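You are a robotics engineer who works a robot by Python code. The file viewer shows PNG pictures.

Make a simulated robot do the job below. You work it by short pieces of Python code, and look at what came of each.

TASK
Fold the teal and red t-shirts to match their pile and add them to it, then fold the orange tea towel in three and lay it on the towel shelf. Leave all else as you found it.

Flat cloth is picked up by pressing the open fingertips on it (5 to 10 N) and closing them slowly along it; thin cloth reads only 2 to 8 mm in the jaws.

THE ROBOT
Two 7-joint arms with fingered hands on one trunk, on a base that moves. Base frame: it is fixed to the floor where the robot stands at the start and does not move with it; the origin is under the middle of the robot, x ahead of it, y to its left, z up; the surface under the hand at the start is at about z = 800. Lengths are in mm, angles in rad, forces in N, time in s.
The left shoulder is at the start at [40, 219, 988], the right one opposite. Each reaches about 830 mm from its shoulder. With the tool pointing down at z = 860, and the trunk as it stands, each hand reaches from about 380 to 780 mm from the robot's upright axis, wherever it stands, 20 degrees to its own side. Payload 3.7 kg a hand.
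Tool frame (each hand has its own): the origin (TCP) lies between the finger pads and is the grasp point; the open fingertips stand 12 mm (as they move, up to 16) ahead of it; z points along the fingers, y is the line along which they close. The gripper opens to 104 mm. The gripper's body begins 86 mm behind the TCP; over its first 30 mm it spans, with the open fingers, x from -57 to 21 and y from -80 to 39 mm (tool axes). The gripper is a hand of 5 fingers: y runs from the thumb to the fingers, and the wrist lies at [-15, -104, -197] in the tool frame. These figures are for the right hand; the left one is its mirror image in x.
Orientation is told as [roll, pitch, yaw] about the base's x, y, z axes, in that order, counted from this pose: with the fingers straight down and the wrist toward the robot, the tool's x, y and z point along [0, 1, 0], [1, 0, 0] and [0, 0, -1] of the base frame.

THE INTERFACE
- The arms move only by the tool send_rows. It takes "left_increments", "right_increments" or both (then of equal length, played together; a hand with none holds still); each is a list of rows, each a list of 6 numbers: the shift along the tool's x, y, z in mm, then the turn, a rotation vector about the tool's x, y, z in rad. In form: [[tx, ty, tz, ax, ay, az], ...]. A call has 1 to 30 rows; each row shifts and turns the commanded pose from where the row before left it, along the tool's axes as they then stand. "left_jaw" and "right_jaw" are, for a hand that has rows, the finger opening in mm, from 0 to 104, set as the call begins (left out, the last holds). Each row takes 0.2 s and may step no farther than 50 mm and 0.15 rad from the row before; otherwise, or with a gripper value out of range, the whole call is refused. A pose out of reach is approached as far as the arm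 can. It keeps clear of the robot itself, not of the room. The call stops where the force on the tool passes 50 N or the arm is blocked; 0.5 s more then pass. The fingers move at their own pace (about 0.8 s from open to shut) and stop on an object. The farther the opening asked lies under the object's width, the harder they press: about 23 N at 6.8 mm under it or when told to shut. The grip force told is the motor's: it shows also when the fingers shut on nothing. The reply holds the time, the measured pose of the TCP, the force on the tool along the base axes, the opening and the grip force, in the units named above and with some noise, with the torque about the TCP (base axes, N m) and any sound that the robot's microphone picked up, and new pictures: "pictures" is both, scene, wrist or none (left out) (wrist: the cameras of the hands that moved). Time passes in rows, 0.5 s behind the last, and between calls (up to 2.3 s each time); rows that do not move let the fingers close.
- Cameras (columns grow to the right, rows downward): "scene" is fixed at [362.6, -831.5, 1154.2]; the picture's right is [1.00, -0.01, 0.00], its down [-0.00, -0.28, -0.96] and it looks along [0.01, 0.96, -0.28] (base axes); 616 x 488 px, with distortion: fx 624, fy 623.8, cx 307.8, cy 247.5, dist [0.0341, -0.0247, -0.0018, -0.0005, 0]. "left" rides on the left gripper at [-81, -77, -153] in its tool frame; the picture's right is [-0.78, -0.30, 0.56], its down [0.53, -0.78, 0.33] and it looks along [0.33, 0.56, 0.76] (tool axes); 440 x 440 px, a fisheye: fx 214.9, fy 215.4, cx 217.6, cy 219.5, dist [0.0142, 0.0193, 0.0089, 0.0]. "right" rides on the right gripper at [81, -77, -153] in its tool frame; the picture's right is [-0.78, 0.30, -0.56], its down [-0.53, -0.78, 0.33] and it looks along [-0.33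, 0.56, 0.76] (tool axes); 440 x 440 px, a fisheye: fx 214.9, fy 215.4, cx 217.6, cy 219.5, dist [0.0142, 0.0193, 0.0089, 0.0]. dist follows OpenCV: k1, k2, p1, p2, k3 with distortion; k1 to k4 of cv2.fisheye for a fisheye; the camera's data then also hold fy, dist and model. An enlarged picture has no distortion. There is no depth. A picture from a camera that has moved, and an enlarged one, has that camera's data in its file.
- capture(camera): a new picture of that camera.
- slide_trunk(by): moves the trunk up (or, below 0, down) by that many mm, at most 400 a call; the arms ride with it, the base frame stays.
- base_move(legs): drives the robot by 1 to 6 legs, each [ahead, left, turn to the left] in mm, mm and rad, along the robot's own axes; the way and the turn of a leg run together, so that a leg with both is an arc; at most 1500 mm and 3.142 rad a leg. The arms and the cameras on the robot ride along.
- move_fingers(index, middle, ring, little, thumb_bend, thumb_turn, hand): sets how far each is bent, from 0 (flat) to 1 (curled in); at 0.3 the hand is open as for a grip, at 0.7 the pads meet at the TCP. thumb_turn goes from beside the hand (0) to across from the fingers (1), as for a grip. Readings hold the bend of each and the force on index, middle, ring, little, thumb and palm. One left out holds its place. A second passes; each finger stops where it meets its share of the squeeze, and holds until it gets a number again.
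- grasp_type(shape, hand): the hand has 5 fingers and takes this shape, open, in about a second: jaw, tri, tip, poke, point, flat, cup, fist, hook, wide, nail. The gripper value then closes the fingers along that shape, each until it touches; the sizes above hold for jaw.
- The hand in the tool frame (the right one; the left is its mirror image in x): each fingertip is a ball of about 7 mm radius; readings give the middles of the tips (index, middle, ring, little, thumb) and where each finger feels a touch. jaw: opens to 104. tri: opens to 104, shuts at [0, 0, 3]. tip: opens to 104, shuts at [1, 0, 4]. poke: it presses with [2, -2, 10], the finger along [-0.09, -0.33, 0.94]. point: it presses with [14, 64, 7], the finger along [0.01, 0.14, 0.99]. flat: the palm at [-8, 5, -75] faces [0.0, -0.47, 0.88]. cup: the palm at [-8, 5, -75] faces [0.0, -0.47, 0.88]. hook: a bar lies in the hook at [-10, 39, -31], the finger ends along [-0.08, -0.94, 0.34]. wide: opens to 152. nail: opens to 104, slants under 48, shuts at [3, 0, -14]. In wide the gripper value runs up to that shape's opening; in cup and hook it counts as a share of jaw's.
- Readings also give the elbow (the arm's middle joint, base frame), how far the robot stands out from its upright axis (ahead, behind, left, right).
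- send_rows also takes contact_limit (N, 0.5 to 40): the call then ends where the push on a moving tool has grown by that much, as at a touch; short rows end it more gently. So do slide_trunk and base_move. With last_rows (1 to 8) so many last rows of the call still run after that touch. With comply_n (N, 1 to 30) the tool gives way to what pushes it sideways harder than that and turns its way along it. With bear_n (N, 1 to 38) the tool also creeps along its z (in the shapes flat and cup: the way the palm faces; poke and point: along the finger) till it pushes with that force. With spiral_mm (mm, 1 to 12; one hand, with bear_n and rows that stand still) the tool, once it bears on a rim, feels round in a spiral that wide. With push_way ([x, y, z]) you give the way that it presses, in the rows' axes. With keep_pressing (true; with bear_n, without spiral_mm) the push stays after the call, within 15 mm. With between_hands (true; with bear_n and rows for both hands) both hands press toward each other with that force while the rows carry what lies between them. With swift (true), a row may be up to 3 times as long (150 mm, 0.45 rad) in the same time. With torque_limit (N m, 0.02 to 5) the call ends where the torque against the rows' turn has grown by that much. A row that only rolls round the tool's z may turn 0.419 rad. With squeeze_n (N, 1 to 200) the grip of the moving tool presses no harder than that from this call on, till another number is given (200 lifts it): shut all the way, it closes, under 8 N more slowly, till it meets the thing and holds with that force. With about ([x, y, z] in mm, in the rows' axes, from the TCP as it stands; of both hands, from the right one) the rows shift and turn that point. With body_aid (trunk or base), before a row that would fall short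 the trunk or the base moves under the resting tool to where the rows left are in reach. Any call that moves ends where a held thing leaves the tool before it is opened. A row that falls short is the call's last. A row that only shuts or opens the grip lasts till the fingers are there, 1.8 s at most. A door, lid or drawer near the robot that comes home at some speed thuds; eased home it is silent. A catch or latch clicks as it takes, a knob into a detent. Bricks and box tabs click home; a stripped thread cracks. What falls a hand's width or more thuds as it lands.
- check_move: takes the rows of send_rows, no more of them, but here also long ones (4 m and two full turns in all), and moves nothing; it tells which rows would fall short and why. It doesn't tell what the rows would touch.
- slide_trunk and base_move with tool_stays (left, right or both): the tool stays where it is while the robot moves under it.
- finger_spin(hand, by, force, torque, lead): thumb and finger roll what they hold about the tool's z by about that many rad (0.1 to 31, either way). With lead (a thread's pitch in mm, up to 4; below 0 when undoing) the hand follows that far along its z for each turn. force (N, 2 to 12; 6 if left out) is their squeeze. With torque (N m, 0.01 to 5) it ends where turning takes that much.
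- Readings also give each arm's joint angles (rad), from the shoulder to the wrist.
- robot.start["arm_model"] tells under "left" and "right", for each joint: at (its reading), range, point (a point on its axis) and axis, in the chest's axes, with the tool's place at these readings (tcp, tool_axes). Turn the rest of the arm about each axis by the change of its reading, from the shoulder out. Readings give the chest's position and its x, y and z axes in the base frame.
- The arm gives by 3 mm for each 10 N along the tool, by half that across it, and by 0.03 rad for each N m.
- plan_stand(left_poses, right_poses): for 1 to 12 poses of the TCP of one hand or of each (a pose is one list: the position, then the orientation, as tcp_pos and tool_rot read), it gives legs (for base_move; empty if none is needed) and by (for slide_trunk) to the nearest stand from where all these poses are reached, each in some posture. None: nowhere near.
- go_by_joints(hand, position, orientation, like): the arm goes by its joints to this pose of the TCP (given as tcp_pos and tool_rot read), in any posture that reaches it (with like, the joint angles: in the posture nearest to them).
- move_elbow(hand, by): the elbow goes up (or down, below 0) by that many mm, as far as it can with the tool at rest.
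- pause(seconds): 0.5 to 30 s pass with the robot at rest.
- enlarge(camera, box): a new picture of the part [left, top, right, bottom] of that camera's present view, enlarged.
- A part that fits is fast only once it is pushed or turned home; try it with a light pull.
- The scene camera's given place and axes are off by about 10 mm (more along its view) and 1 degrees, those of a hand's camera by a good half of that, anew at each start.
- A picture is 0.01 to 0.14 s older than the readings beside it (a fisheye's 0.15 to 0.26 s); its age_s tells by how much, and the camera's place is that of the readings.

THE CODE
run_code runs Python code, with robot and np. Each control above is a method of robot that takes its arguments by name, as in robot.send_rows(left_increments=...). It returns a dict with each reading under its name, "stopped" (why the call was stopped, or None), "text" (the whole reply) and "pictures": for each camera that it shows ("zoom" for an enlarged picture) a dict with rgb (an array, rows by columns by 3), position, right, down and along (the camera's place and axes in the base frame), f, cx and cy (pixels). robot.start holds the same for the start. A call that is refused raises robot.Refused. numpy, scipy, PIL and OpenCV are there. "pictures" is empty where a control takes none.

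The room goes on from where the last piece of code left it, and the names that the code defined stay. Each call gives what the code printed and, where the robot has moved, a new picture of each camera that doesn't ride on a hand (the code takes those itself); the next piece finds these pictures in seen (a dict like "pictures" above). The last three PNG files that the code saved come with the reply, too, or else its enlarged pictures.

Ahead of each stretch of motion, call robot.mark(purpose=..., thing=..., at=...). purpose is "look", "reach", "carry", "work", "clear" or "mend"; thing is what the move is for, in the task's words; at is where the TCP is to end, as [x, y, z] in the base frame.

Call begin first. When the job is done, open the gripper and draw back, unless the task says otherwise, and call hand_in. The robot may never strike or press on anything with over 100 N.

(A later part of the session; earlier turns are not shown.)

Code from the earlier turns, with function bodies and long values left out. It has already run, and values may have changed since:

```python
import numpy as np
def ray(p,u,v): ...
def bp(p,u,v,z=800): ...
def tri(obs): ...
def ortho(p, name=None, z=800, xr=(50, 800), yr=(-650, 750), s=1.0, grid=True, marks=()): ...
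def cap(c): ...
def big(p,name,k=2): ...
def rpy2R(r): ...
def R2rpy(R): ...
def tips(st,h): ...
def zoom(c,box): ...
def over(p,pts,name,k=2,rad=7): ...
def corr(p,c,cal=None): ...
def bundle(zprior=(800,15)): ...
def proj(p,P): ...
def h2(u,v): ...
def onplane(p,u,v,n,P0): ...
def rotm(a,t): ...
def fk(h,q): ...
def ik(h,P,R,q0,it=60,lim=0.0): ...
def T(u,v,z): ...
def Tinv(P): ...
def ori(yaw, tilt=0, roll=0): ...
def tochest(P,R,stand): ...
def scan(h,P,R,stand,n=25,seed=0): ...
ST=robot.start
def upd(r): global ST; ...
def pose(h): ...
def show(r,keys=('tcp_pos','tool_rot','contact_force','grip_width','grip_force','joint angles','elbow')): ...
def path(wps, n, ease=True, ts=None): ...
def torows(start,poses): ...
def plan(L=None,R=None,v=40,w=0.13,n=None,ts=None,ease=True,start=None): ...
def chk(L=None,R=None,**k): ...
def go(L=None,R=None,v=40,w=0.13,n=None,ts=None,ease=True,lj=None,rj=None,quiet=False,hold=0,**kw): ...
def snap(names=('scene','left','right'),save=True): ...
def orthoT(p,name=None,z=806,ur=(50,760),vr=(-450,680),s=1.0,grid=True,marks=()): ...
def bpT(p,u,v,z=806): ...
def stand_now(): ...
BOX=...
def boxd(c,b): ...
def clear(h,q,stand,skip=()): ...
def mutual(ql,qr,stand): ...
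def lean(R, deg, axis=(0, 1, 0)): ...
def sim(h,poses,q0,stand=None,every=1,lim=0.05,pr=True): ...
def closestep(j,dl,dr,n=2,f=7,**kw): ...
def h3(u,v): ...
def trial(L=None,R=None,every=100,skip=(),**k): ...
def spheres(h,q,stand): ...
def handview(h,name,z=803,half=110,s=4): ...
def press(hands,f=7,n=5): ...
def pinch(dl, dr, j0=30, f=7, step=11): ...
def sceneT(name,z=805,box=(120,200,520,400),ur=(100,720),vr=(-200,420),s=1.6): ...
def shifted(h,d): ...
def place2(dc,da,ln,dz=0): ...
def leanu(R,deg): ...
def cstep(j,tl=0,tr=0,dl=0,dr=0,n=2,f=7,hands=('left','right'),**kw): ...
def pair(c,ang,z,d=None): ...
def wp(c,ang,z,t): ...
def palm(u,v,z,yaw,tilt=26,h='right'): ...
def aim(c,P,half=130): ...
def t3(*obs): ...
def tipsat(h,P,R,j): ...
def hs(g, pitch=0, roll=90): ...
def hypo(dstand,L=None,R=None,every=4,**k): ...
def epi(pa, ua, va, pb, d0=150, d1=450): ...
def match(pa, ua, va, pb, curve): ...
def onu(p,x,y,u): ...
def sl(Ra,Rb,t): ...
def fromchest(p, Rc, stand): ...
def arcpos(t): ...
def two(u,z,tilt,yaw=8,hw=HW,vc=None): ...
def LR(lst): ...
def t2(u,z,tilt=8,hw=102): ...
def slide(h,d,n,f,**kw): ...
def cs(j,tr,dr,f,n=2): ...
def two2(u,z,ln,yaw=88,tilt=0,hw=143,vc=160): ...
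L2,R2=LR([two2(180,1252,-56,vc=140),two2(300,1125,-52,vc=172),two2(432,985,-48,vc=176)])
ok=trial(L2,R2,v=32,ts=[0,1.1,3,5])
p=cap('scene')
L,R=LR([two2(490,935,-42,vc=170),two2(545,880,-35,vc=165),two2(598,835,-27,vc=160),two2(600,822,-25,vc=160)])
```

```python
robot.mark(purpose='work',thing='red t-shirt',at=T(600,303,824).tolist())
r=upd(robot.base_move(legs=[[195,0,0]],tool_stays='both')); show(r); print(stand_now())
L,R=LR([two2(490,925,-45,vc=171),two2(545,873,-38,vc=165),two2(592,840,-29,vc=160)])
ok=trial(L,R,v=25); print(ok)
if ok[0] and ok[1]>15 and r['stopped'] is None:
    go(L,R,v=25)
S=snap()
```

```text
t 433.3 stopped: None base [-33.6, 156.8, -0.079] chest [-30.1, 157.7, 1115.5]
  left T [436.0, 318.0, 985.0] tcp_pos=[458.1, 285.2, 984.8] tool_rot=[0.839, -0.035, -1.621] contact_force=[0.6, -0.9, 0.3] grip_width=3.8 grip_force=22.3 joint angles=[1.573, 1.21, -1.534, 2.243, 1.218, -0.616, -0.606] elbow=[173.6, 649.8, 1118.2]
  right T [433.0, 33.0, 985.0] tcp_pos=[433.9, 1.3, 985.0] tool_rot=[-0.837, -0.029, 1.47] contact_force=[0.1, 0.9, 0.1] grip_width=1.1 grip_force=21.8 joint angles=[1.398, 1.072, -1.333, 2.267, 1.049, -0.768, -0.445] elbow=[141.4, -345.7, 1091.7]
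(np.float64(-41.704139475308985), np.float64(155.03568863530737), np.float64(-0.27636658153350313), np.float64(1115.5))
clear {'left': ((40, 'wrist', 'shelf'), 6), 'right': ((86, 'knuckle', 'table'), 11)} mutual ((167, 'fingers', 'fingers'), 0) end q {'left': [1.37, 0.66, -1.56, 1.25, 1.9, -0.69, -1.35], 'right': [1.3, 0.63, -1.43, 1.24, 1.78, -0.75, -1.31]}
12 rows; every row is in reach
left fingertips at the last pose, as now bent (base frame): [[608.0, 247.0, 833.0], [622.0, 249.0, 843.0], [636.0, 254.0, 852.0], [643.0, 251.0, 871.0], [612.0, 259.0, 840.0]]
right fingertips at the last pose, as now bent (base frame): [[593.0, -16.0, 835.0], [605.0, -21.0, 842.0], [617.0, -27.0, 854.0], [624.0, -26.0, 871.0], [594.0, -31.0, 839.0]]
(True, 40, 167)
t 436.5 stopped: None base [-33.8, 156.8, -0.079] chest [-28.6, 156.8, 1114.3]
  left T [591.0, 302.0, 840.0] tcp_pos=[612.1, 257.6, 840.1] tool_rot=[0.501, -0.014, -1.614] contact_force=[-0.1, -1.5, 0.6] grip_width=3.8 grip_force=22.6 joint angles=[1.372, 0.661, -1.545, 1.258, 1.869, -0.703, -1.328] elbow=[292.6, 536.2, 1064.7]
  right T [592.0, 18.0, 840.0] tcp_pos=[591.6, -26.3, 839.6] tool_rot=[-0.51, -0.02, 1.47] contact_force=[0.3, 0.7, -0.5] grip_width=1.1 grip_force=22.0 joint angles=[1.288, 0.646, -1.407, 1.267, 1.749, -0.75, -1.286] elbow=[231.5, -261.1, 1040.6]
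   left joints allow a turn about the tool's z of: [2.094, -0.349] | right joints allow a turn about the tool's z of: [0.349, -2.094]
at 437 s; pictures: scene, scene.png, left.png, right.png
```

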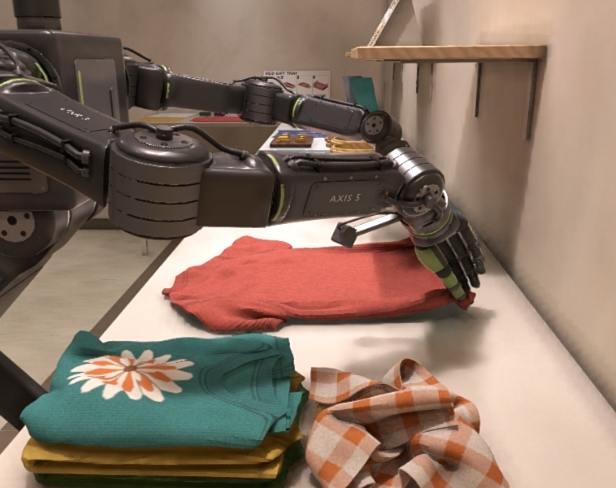

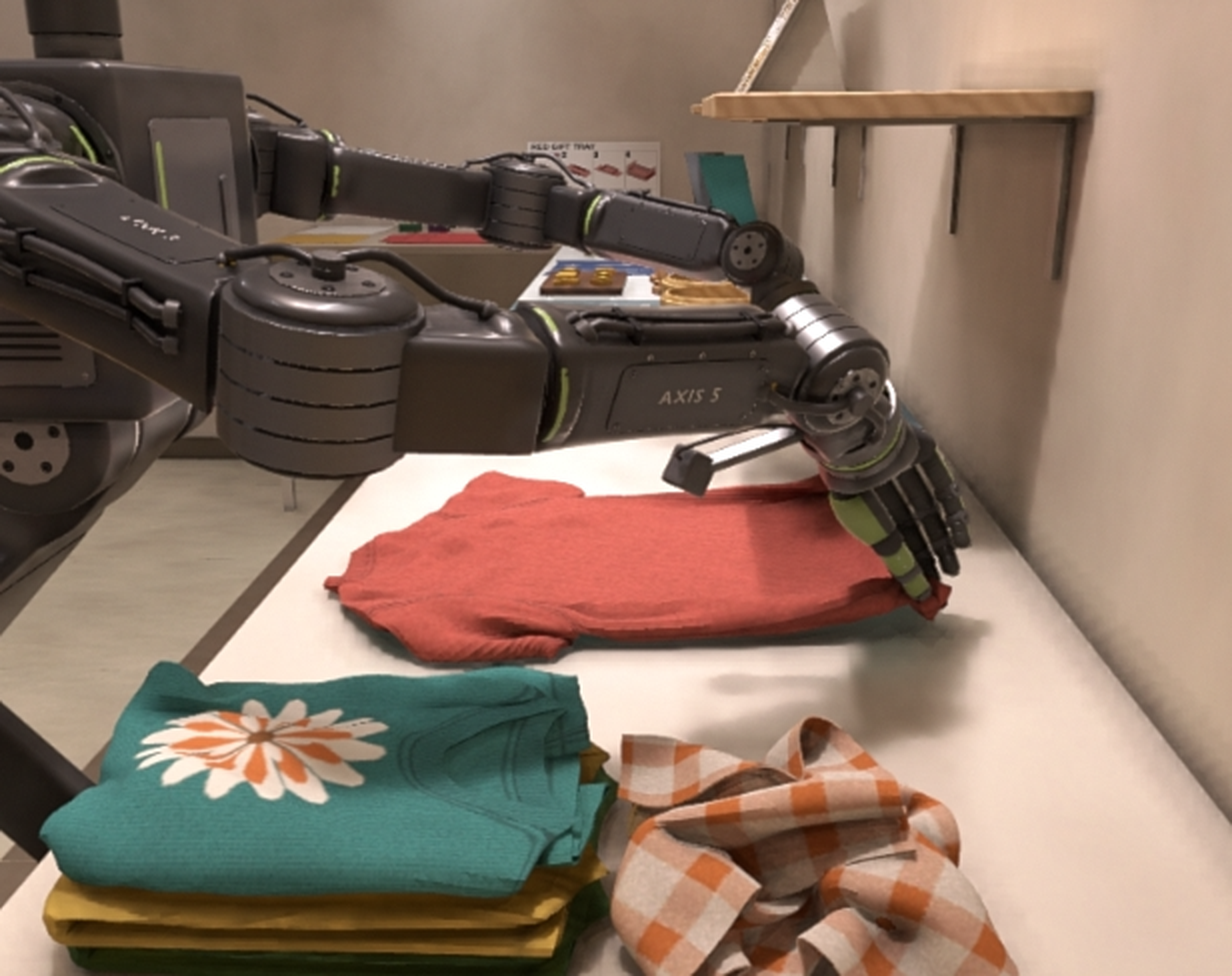

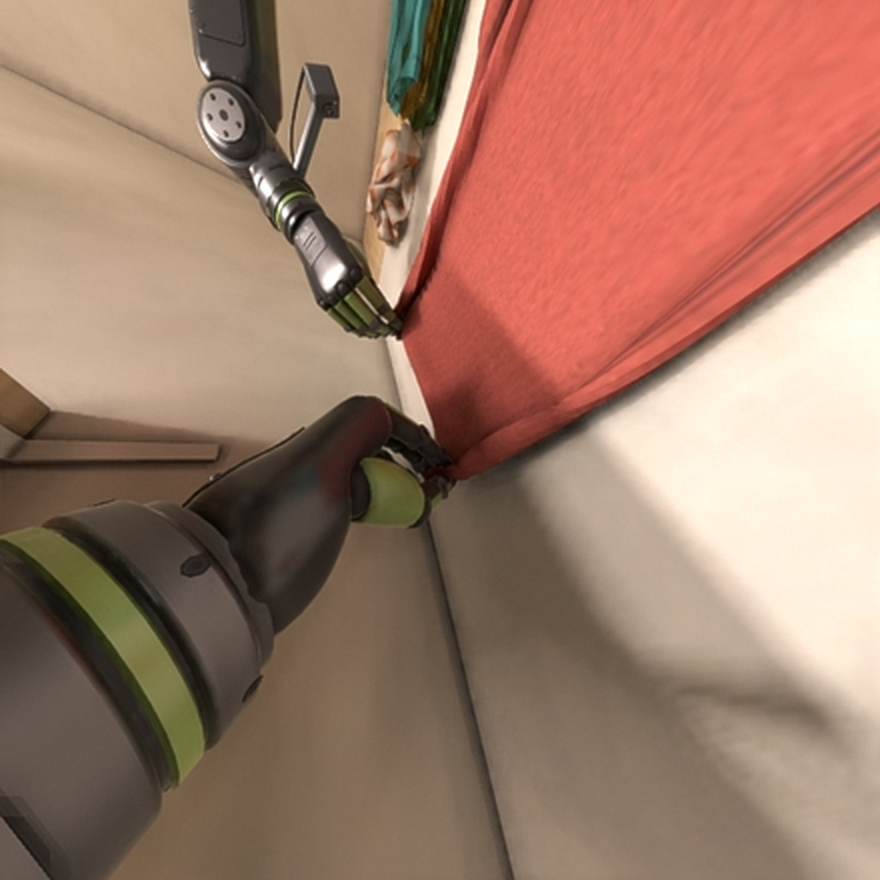

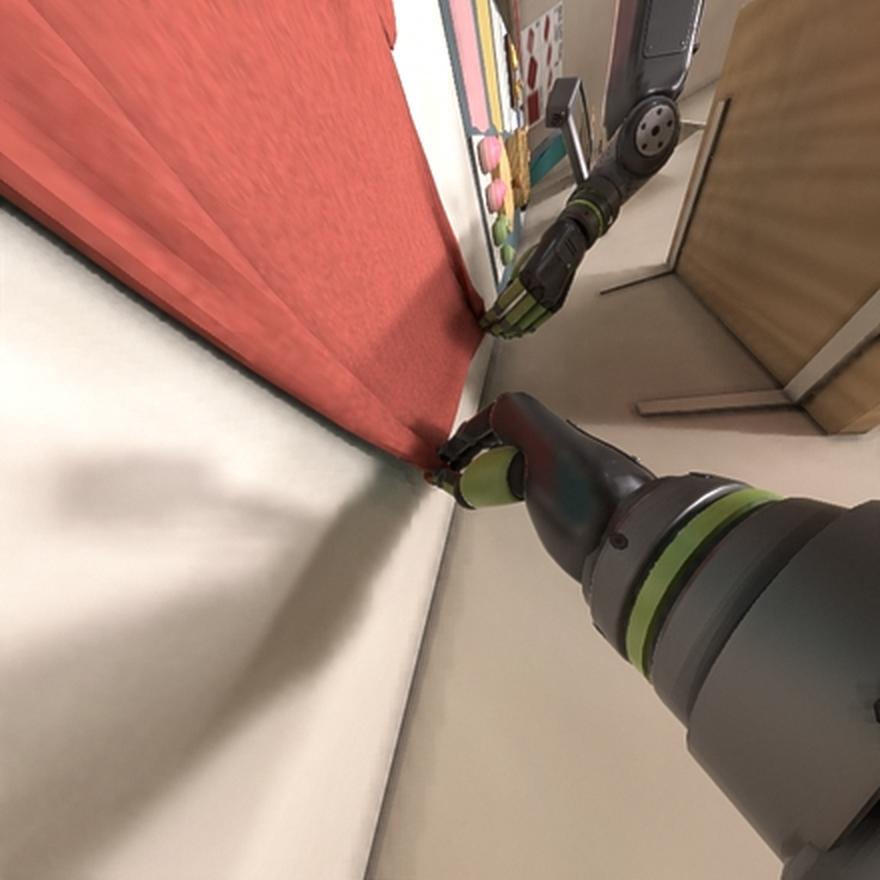

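```python
p=corr(zoom('scene',(380,220,520,330)),'scene'); big(p,'a.png')
p=corr(zoom('left',(170,130,270,260)),'left'); big(p,'b.png')
sceneT('c.png',box=(140,200,500,360),ur=(100,720),vr=(-150,480),s=1.4)
print(np.round([Tinv(t) for t in tips(ST,'left')]),np.round([Tinv(t) for t in tips(ST,'right')]))
```

```text
[[588. 291. 833.]
 [602. 294. 842.]
 [616. 301. 853.]
 [622. 299. 871.]
 [592. 305. 839.]] [[592.  27. 835.]
 [606.  24. 843.]
 [617.  19. 853.]
 [624.  20. 871.]
 [594.  13. 839.]]
at 437 s; pictures: a.png, b.png, c.png
```

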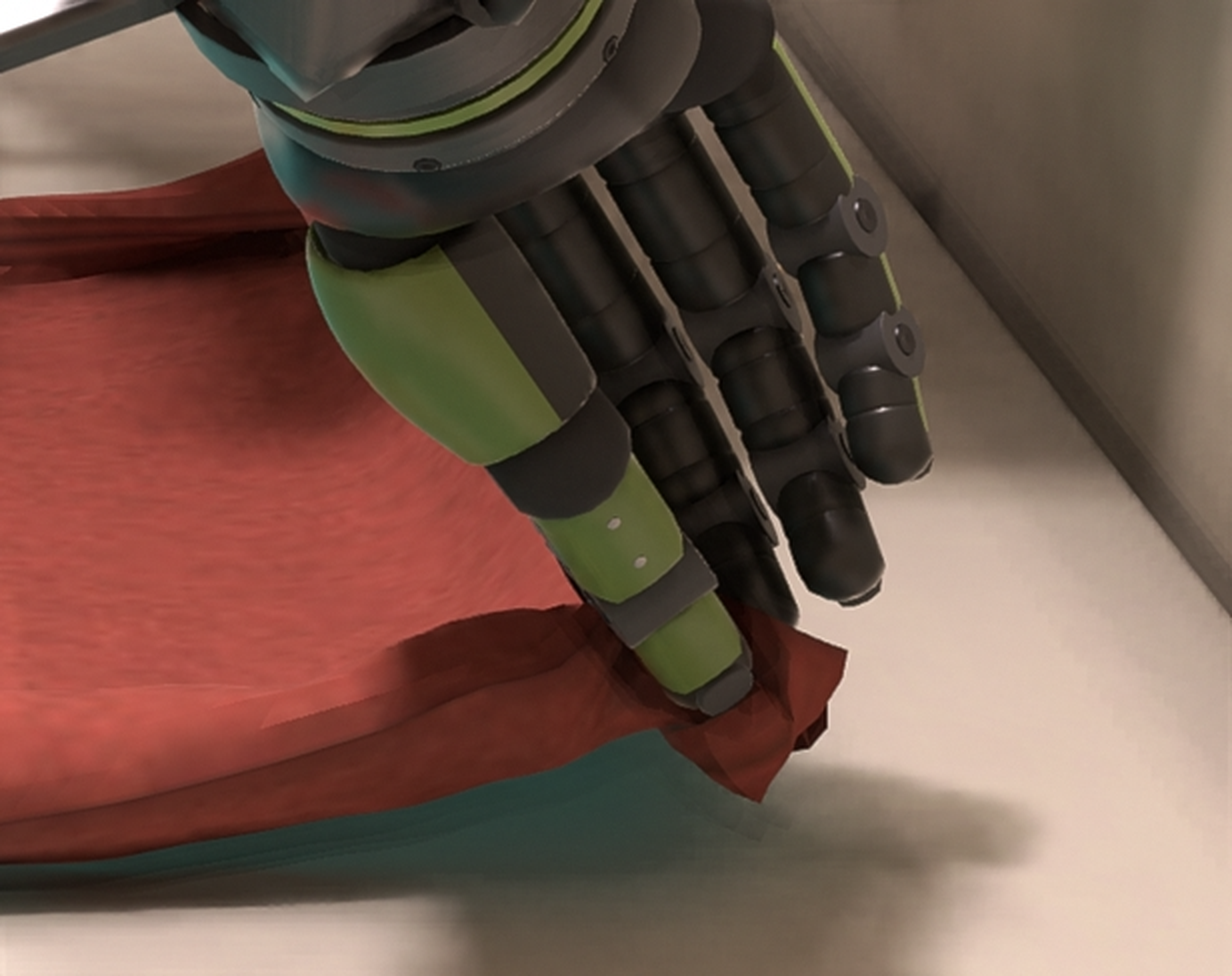

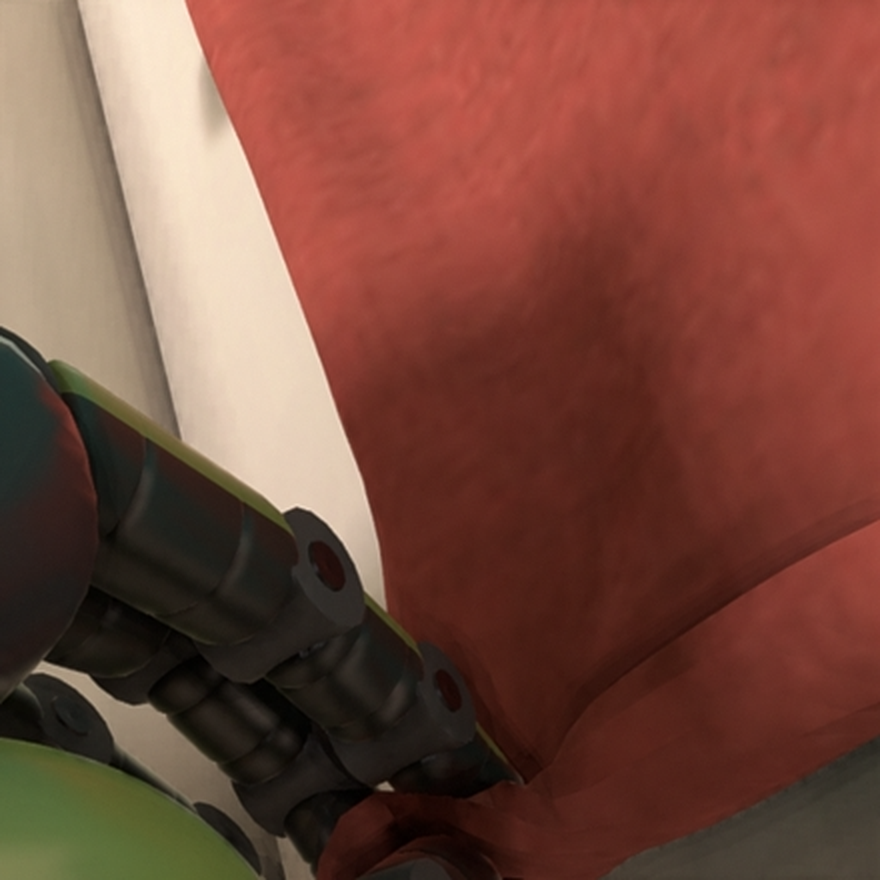

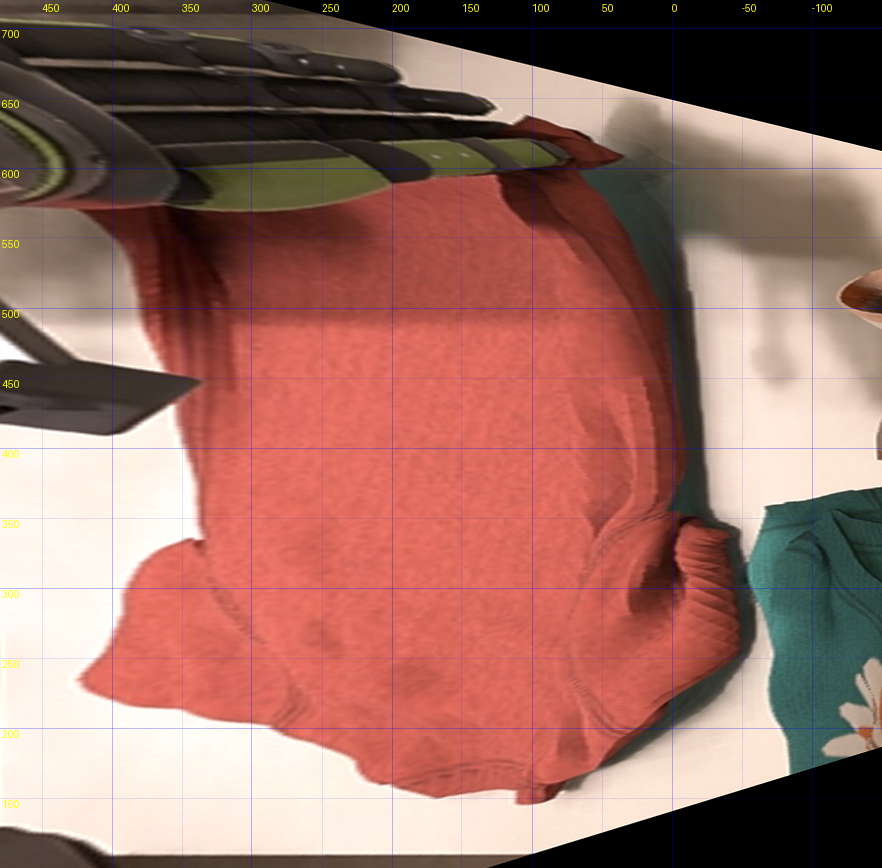

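```python
L,R=LR([two2(580,823,-22,vc=160),two2(588,817,-15,vc=160,hw=145)])
ok=trial(L,R,v=15); print(ok)
if ok[0] and ok[1]>15:
    go(L,R,v=15)
print(np.round([Tinv(t) for t in tips(ST,'left')]),np.round([Tinv(t) for t in tips(ST,'right')]))
p=corr(zoom('scene',(380,220,520,330)),'scene'); big(p,'a.png')
handview('left','b.png',half=120,s=3.5); handview('right','c.png',half=120,s=3.5)
```

```text
clear {'left': ((64, 'wrist', 'shelf'), 0), 'right': ((68, 'knuckle', 'table'), 2)} mutual ((167, 'fingers', 'fingers'), 0) end q {'left': [1.36, 0.53, -1.52, 0.96, 2.03, -0.96, -1.41], 'right': [1.3, 0.49, -1.39, 0.95, 1.91, -1.01, -1.37]}
3 rows; every row is in reach
left fingertips at the last pose, as now bent (base frame): [[603.0, 249.0, 811.0], [619.0, 252.0, 817.0], [636.0, 257.0, 823.0], [646.0, 254.0, 840.0], [609.0, 262.0, 817.0]]
right fingertips at the last pose, as now bent (base frame): [[587.0, -19.0, 813.0], [601.0, -23.0, 817.0], [615.0, -30.0, 825.0], [627.0, -29.0, 840.0], [589.0, -33.0, 816.0]]
(True, 64, 167)
t 438.0 stopped: None base [-33.8, 156.8, -0.079] chest [-28.9, 157.0, 1114.3]
  left T [587.0, 304.0, 817.0] tcp_pos=[608.1, 259.7, 817.1] tool_rot=[0.261, -0.012, -1.612] contact_force=[-0.3, -1.9, 1.0] grip_width=3.8 grip_force=22.4 joint angles=[1.354, 0.522, -1.499, 0.962, 2.011, -0.97, -1.403] elbow=[313.5, 489.7, 1053.7]
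  right T [587.0, 16.0, 818.0] tcp_pos=[586.3, -27.9, 817.5] tool_rot=[-0.257, -0.012, 1.461] contact_force=[-0.5, 1.0, 3.9] grip_width=1.2 grip_force=22.3 joint angles=[1.302, 0.499, -1.379, 0.962, 1.892, -1.012, -1.351] elbow=[260.1, -220.0, 1045.0]
   left joints allow a turn about the tool's z of: [0.524, -0.524] | right joints allow a turn about the tool's z of: [0.524, -0.524]
[[582. 293. 811.]
 [598. 296. 817.]
 [614. 303. 823.]
 [625. 301. 840.]
 [588. 307. 816.]] [[585.  25. 813.]
 [600.  22. 818.]
 [614.  17. 825.]
 [625.  18. 840.]
 [588.  11. 816.]]
at 438 s; pictures: scene, a.png, b.png, c.png
```

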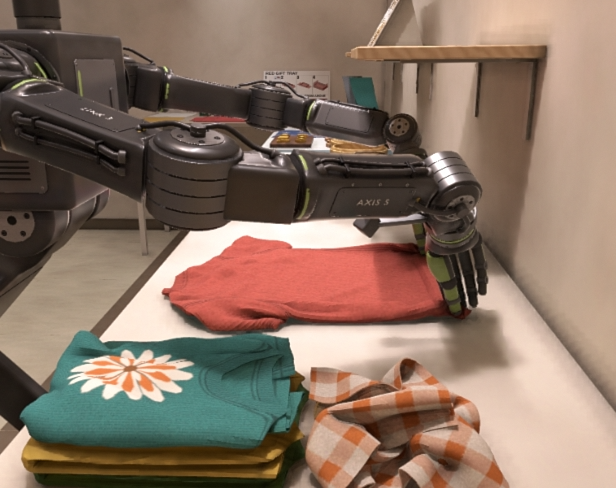

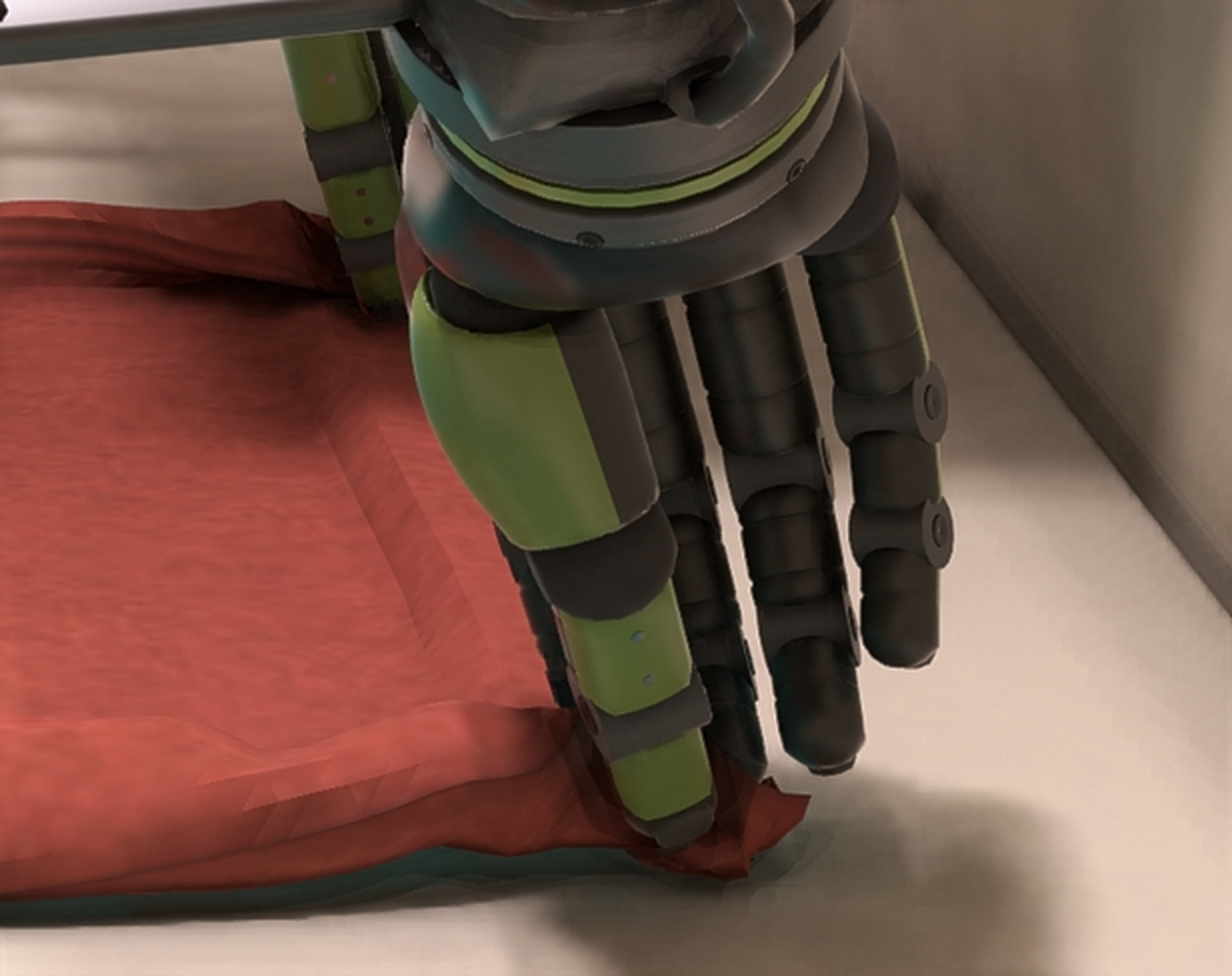

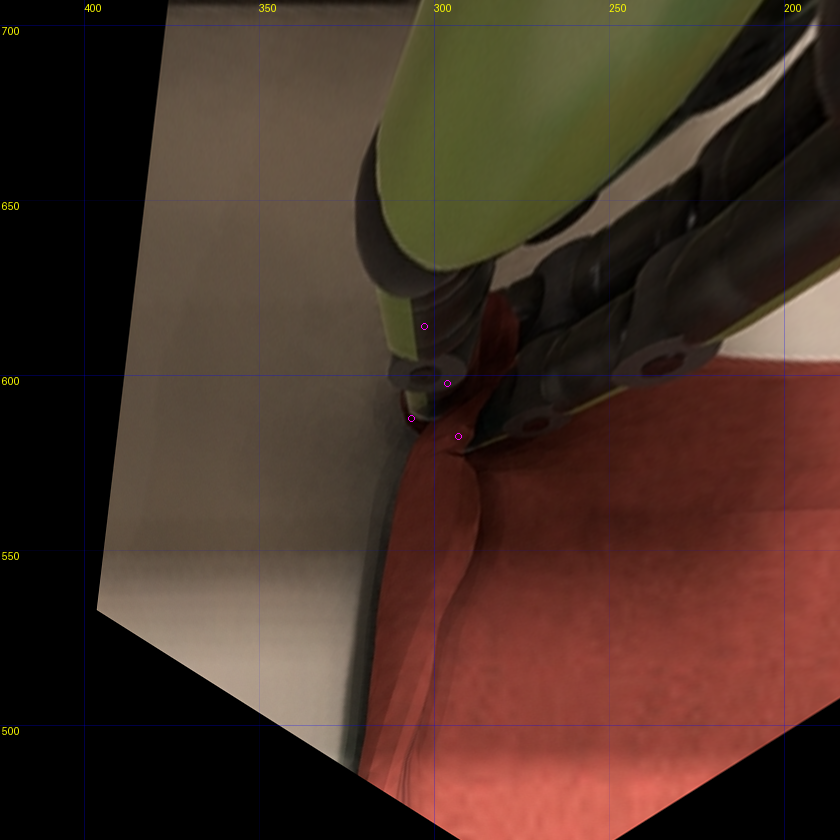

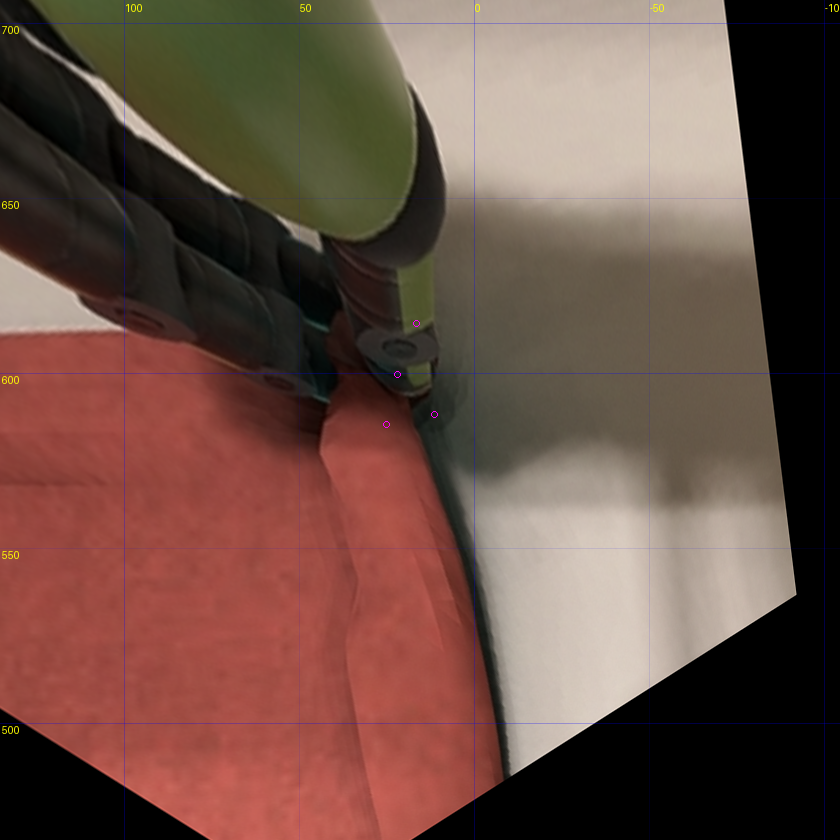

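```python
robot.mark(purpose='mend',thing='red t-shirt',at=T(592,303,885).tolist())
L,R=LR([two2(592,882,-38,vc=160,hw=143)])
ok=trial(L,R,v=25); print(ok)
if ok[0] and ok[1]>15:
    go(L,R,v=25)
p=corr(zoom('scene',(380,210,520,320)),'scene'); big(p,'a.png')
p=corr(zoom('left',(150,110,290,270)),'left'); big(p,'b.png')
p=corr(zoom('right',(150,110,290,270)),'right'); big(p,'c.png')
```

```text
clear {'left': ((33, 'wrist', 'shelf'), 4), 'right': ((74, 'knuckle', 'table'), 0)} mutual ((167, 'fingers', 'fingers'), 3) end q {'left': [1.41, 0.76, -1.55, 1.43, 1.74, -0.59, -1.24], 'right': [1.32, 0.72, -1.41, 1.42, 1.62, -0.65, -1.19]}
5 rows; every row is in reach
left fingertips at the last pose, as now bent (base frame): [[611.0, 248.0, 874.0], [623.0, 250.0, 886.0], [635.0, 256.0, 898.0], [639.0, 253.0, 918.0], [614.0, 261.0, 882.0]]
right fingertips at the last pose, as now bent (base frame): [[594.0, -18.0, 877.0], [605.0, -22.0, 887.0], [615.0, -28.0, 899.0], [620.0, -27.0, 918.0], [595.0, -32.0, 881.0]]
(True, 33, 167)
t 439.6 stopped: None base [-33.8, 156.8, -0.079] chest [-28.7, 156.7, 1113.6]
  left T [593.0, 303.0, 883.0] tcp_pos=[613.5, 258.7, 882.7] tool_rot=[0.668, -0.017, -1.612] contact_force=[0.0, -1.9, 0.2] grip_width=3.8 grip_force=21.7 joint angles=[1.443, 0.752, -1.59, 1.435, 1.747, -0.567, -1.229] elbow=[280.1, 555.8, 1083.8]
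  right T [594.0, 17.0, 882.0] tcp_pos=[593.5, -27.2, 881.6] tool_rot=[-0.664, -0.015, 1.466] contact_force=[-0.3, 1.7, -0.3] grip_width=1.1 grip_force=22.4 joint angles=[1.342, 0.726, -1.431, 1.429, 1.621, -0.648, -1.183] elbow=[225.6, -276.4, 1060.3]
   left joints allow a turn about the tool's z of: [2.618, -0.175] | right joints allow a turn about the tool's z of: [0.349, -2.618]
at 440 s; pictures: scene, a.png, b.png, c.png
```

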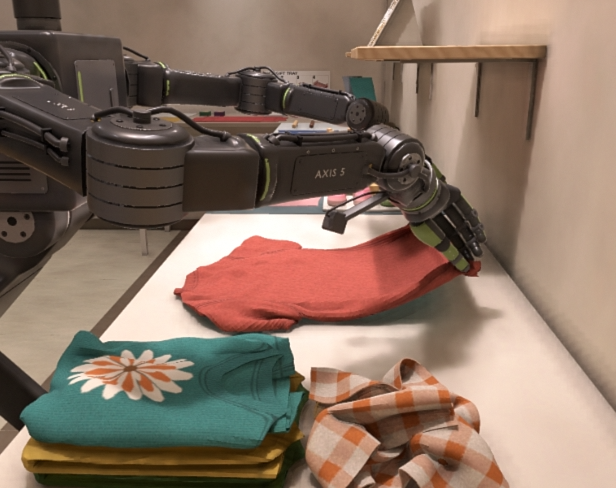

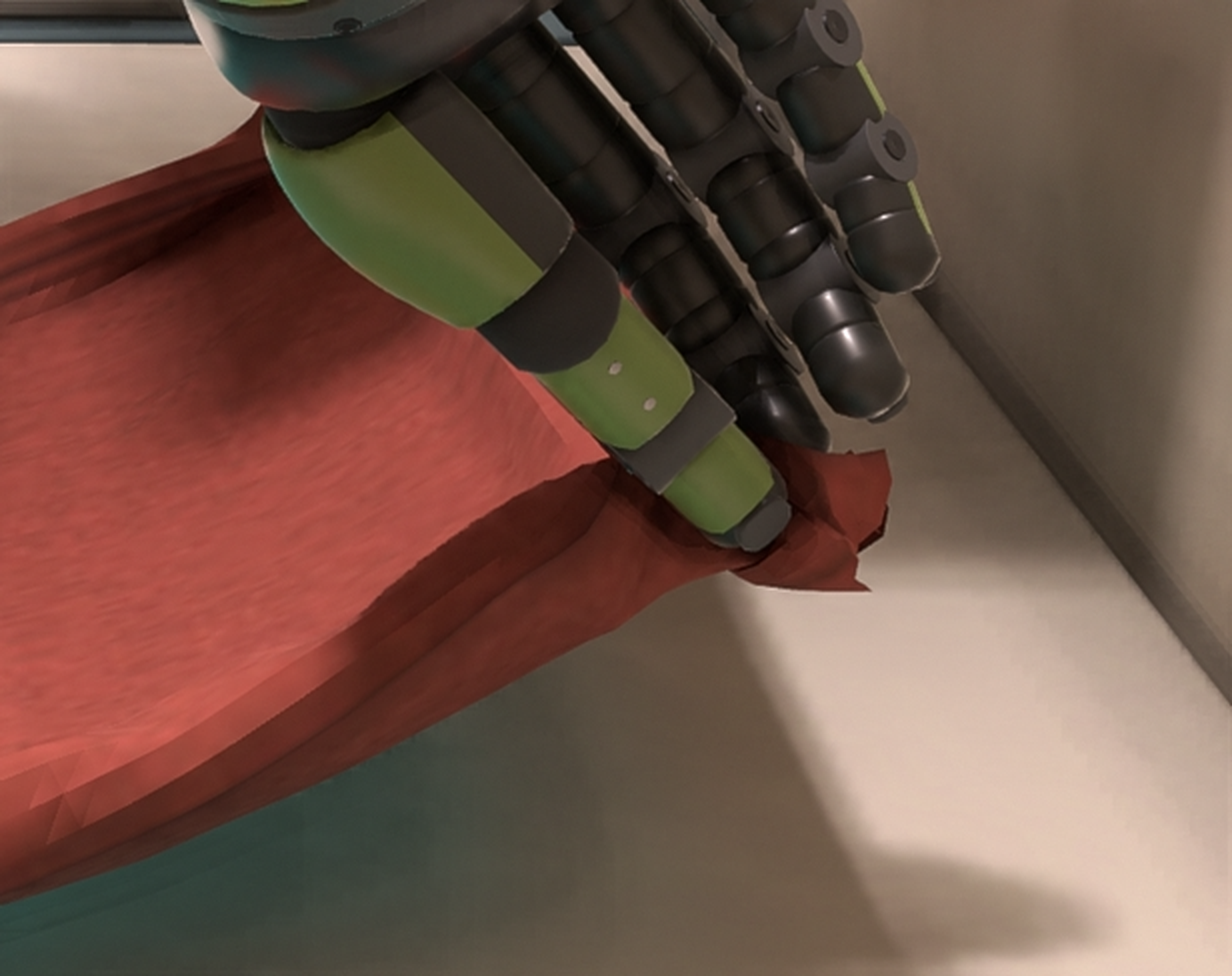

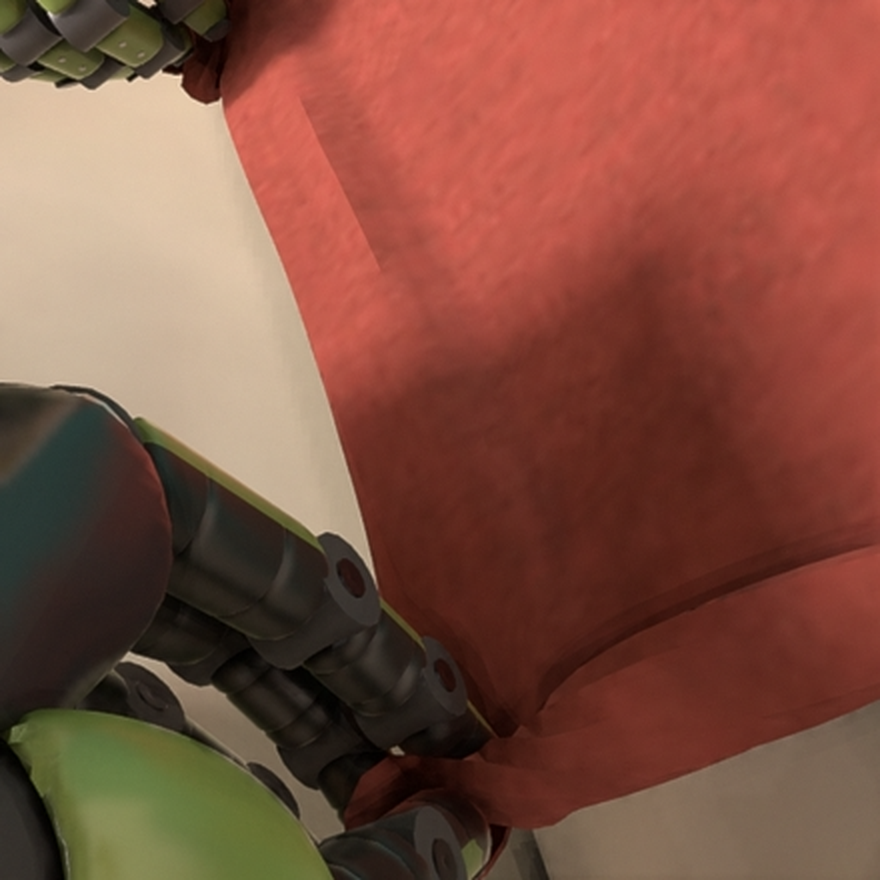

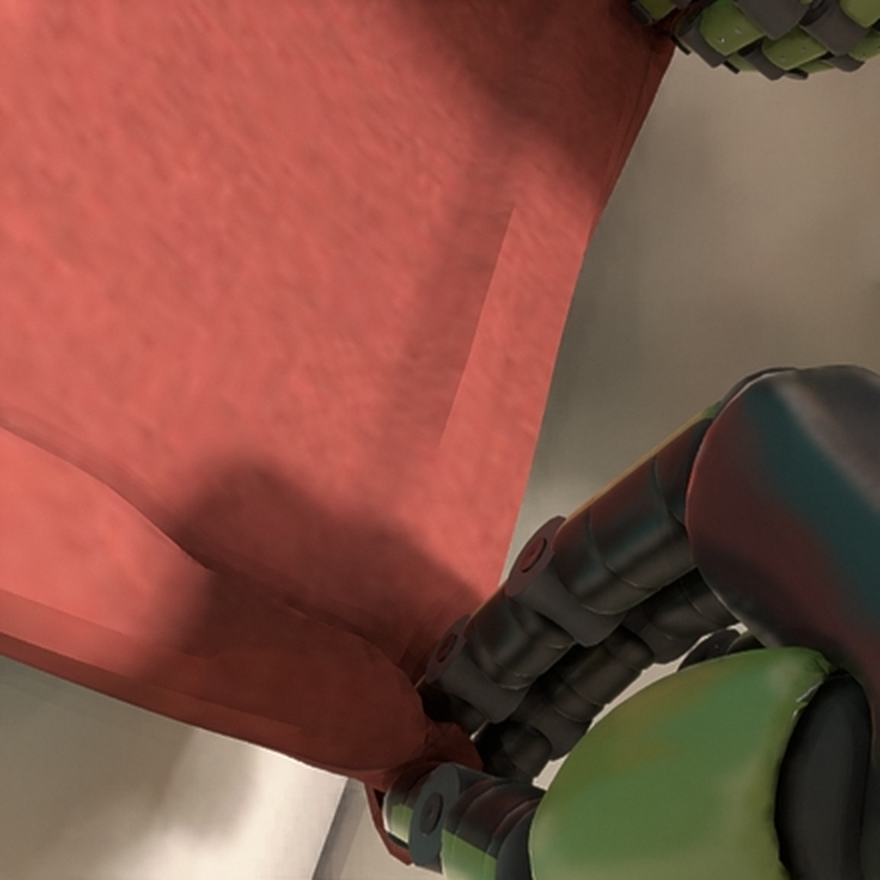

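```python
L,R=LR([two2(590,888,-38,vc=160,hw=126)])
ok=trial(L,R,v=20); print(ok)
if ok[0] and ok[1]>15:
    go(L,R,v=20,hold=2)
p=corr(zoom('scene',(380,210,520,320)),'scene'); big(p,'a.png')
p=corr(zoom('left',(150,110,290,270)),'left'); big(p,'b.png')
p=corr(zoom('right',(150,110,290,270)),'right'); big(p,'c.png')
```

```text
clear {'left': ((27, 'wrist', 'shelf'), 0), 'right': ((102, 'fingers', 'wall'), 0)} mutual ((133, 'fingers', 'fingers'), 0) end q {'left': [1.46, 0.73, -1.61, 1.45, 1.71, -0.56, -1.16], 'right': [1.36, 0.69, -1.45, 1.44, 1.58, -0.64, -1.12]}
1 rows; every row is in reach
left fingertips at the last pose, as now bent (base frame): [[607.0, 231.0, 879.0], [619.0, 233.0, 891.0], [631.0, 239.0, 903.0], [635.0, 236.0, 923.0], [610.0, 244.0, 887.0]]
right fingertips at the last pose, as now bent (base frame): [[592.0, 0.0, 884.0], [602.0, -5.0, 894.0], [613.0, -11.0, 906.0], [617.0, -10.0, 924.0], [592.0, -14.0, 887.0]]
(True, 27, 133)
t 440.4 stopped: None base [-33.8, 156.8, -0.079] chest [-28.7, 156.9, 1113.6]
  left T [589.0, 286.0, 887.0] tcp_pos=[609.0, 241.9, 887.2] tool_rot=[0.665, -0.018, -1.621] contact_force=[-0.5, -0.9, 0.5] grip_width=3.8 grip_force=21.8 joint angles=[1.459, 0.728, -1.6, 1.45, 1.709, -0.567, -1.169] elbow=[286.3, 549.1, 1087.1]
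  right T [589.0, 35.0, 888.0] tcp_pos=[590.0, -8.9, 888.1] tool_rot=[-0.663, -0.024, 1.468] contact_force=[-0.7, 0.6, 0.2] grip_width=1.1 grip_force=22.0 joint angles=[1.358, 0.707, -1.442, 1.461, 1.569, -0.644, -1.098] elbow=[227.6, -274.0, 1062.2]
   left joints allow a turn about the tool's z of: [2.618, -0.175] | right joints allow a turn about the tool's z of: [3.316, -2.618]
at 441 s; pictures: scene, a.png, b.png, c.png
```

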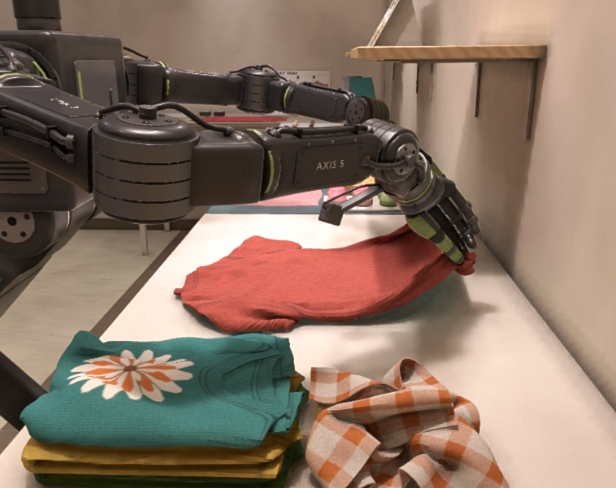

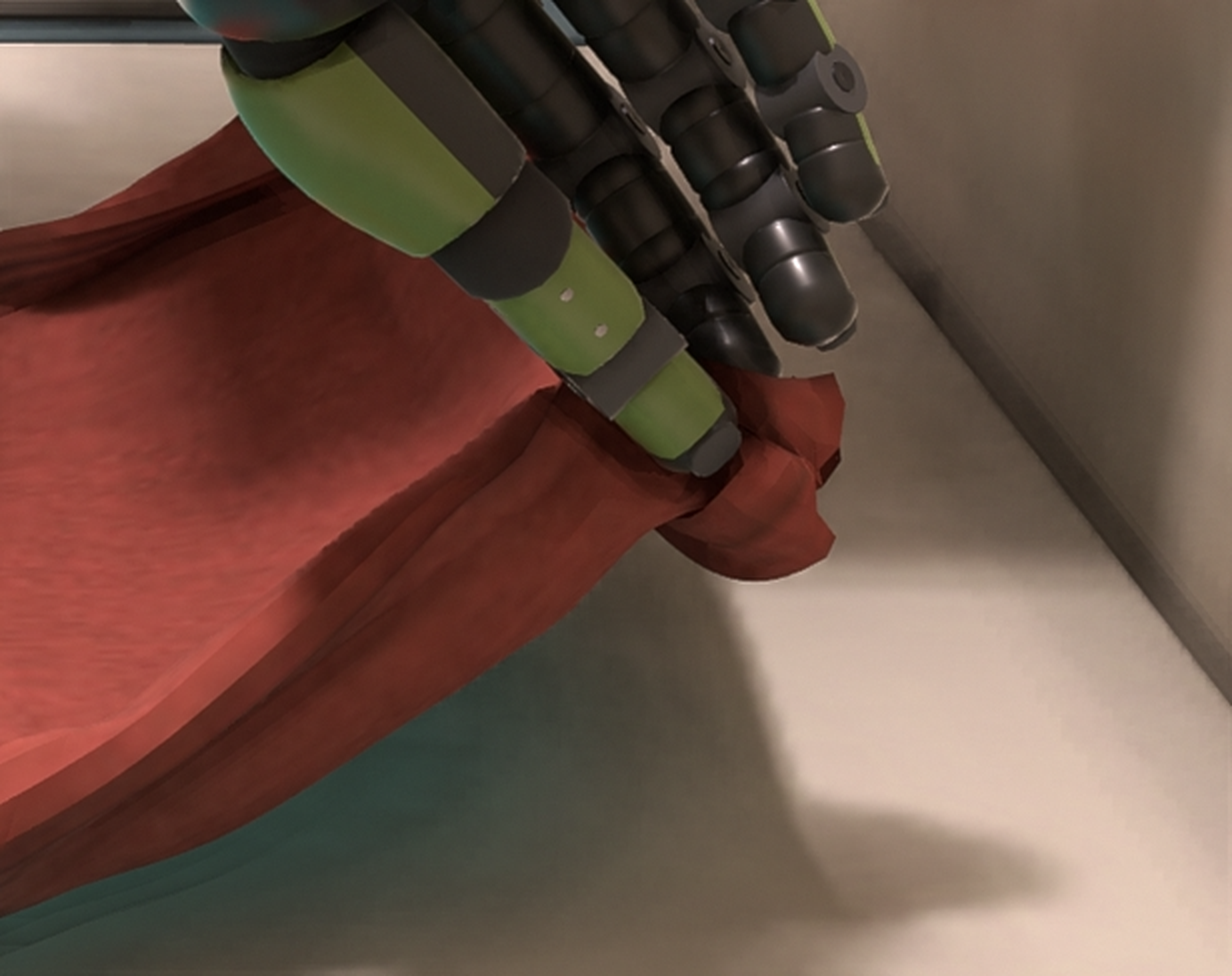

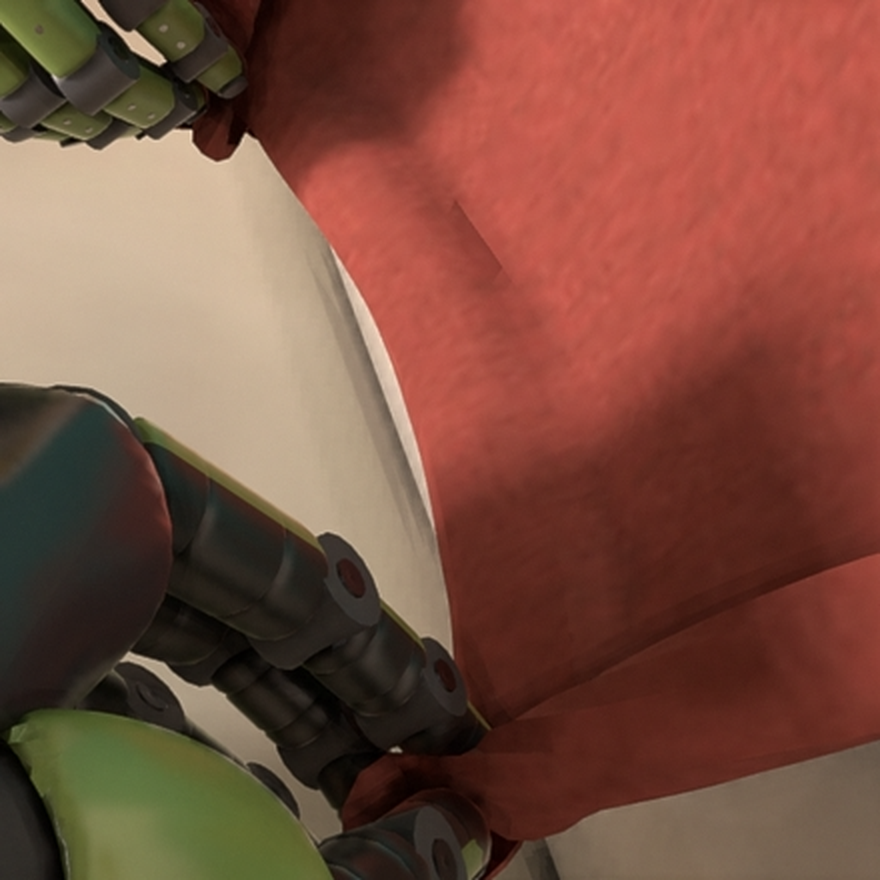

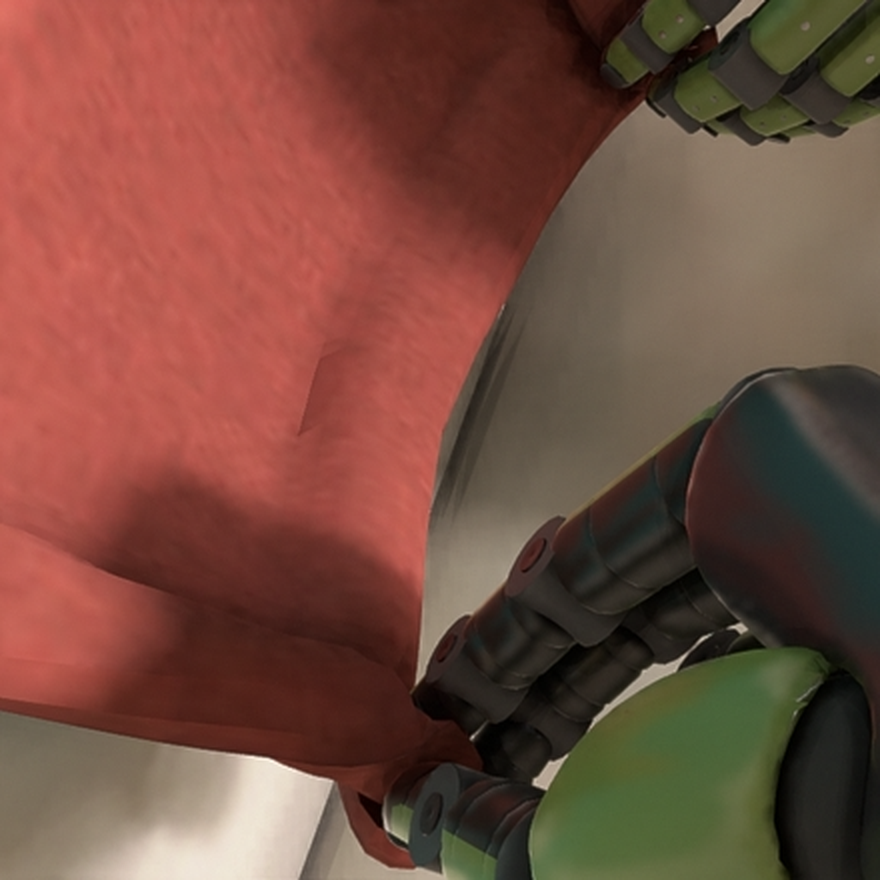

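```python
p=aim('left',pose('right')[0],28); big(p,'a.png')
p=aim('right',pose('left')[0],28); big(p,'b.png')
p=corr(zoom('scene',(435,245,485,285)),'scene'); big(p,'c.png')
```

```text
at 441 s; pictures: a.png, b.png, c.png
```

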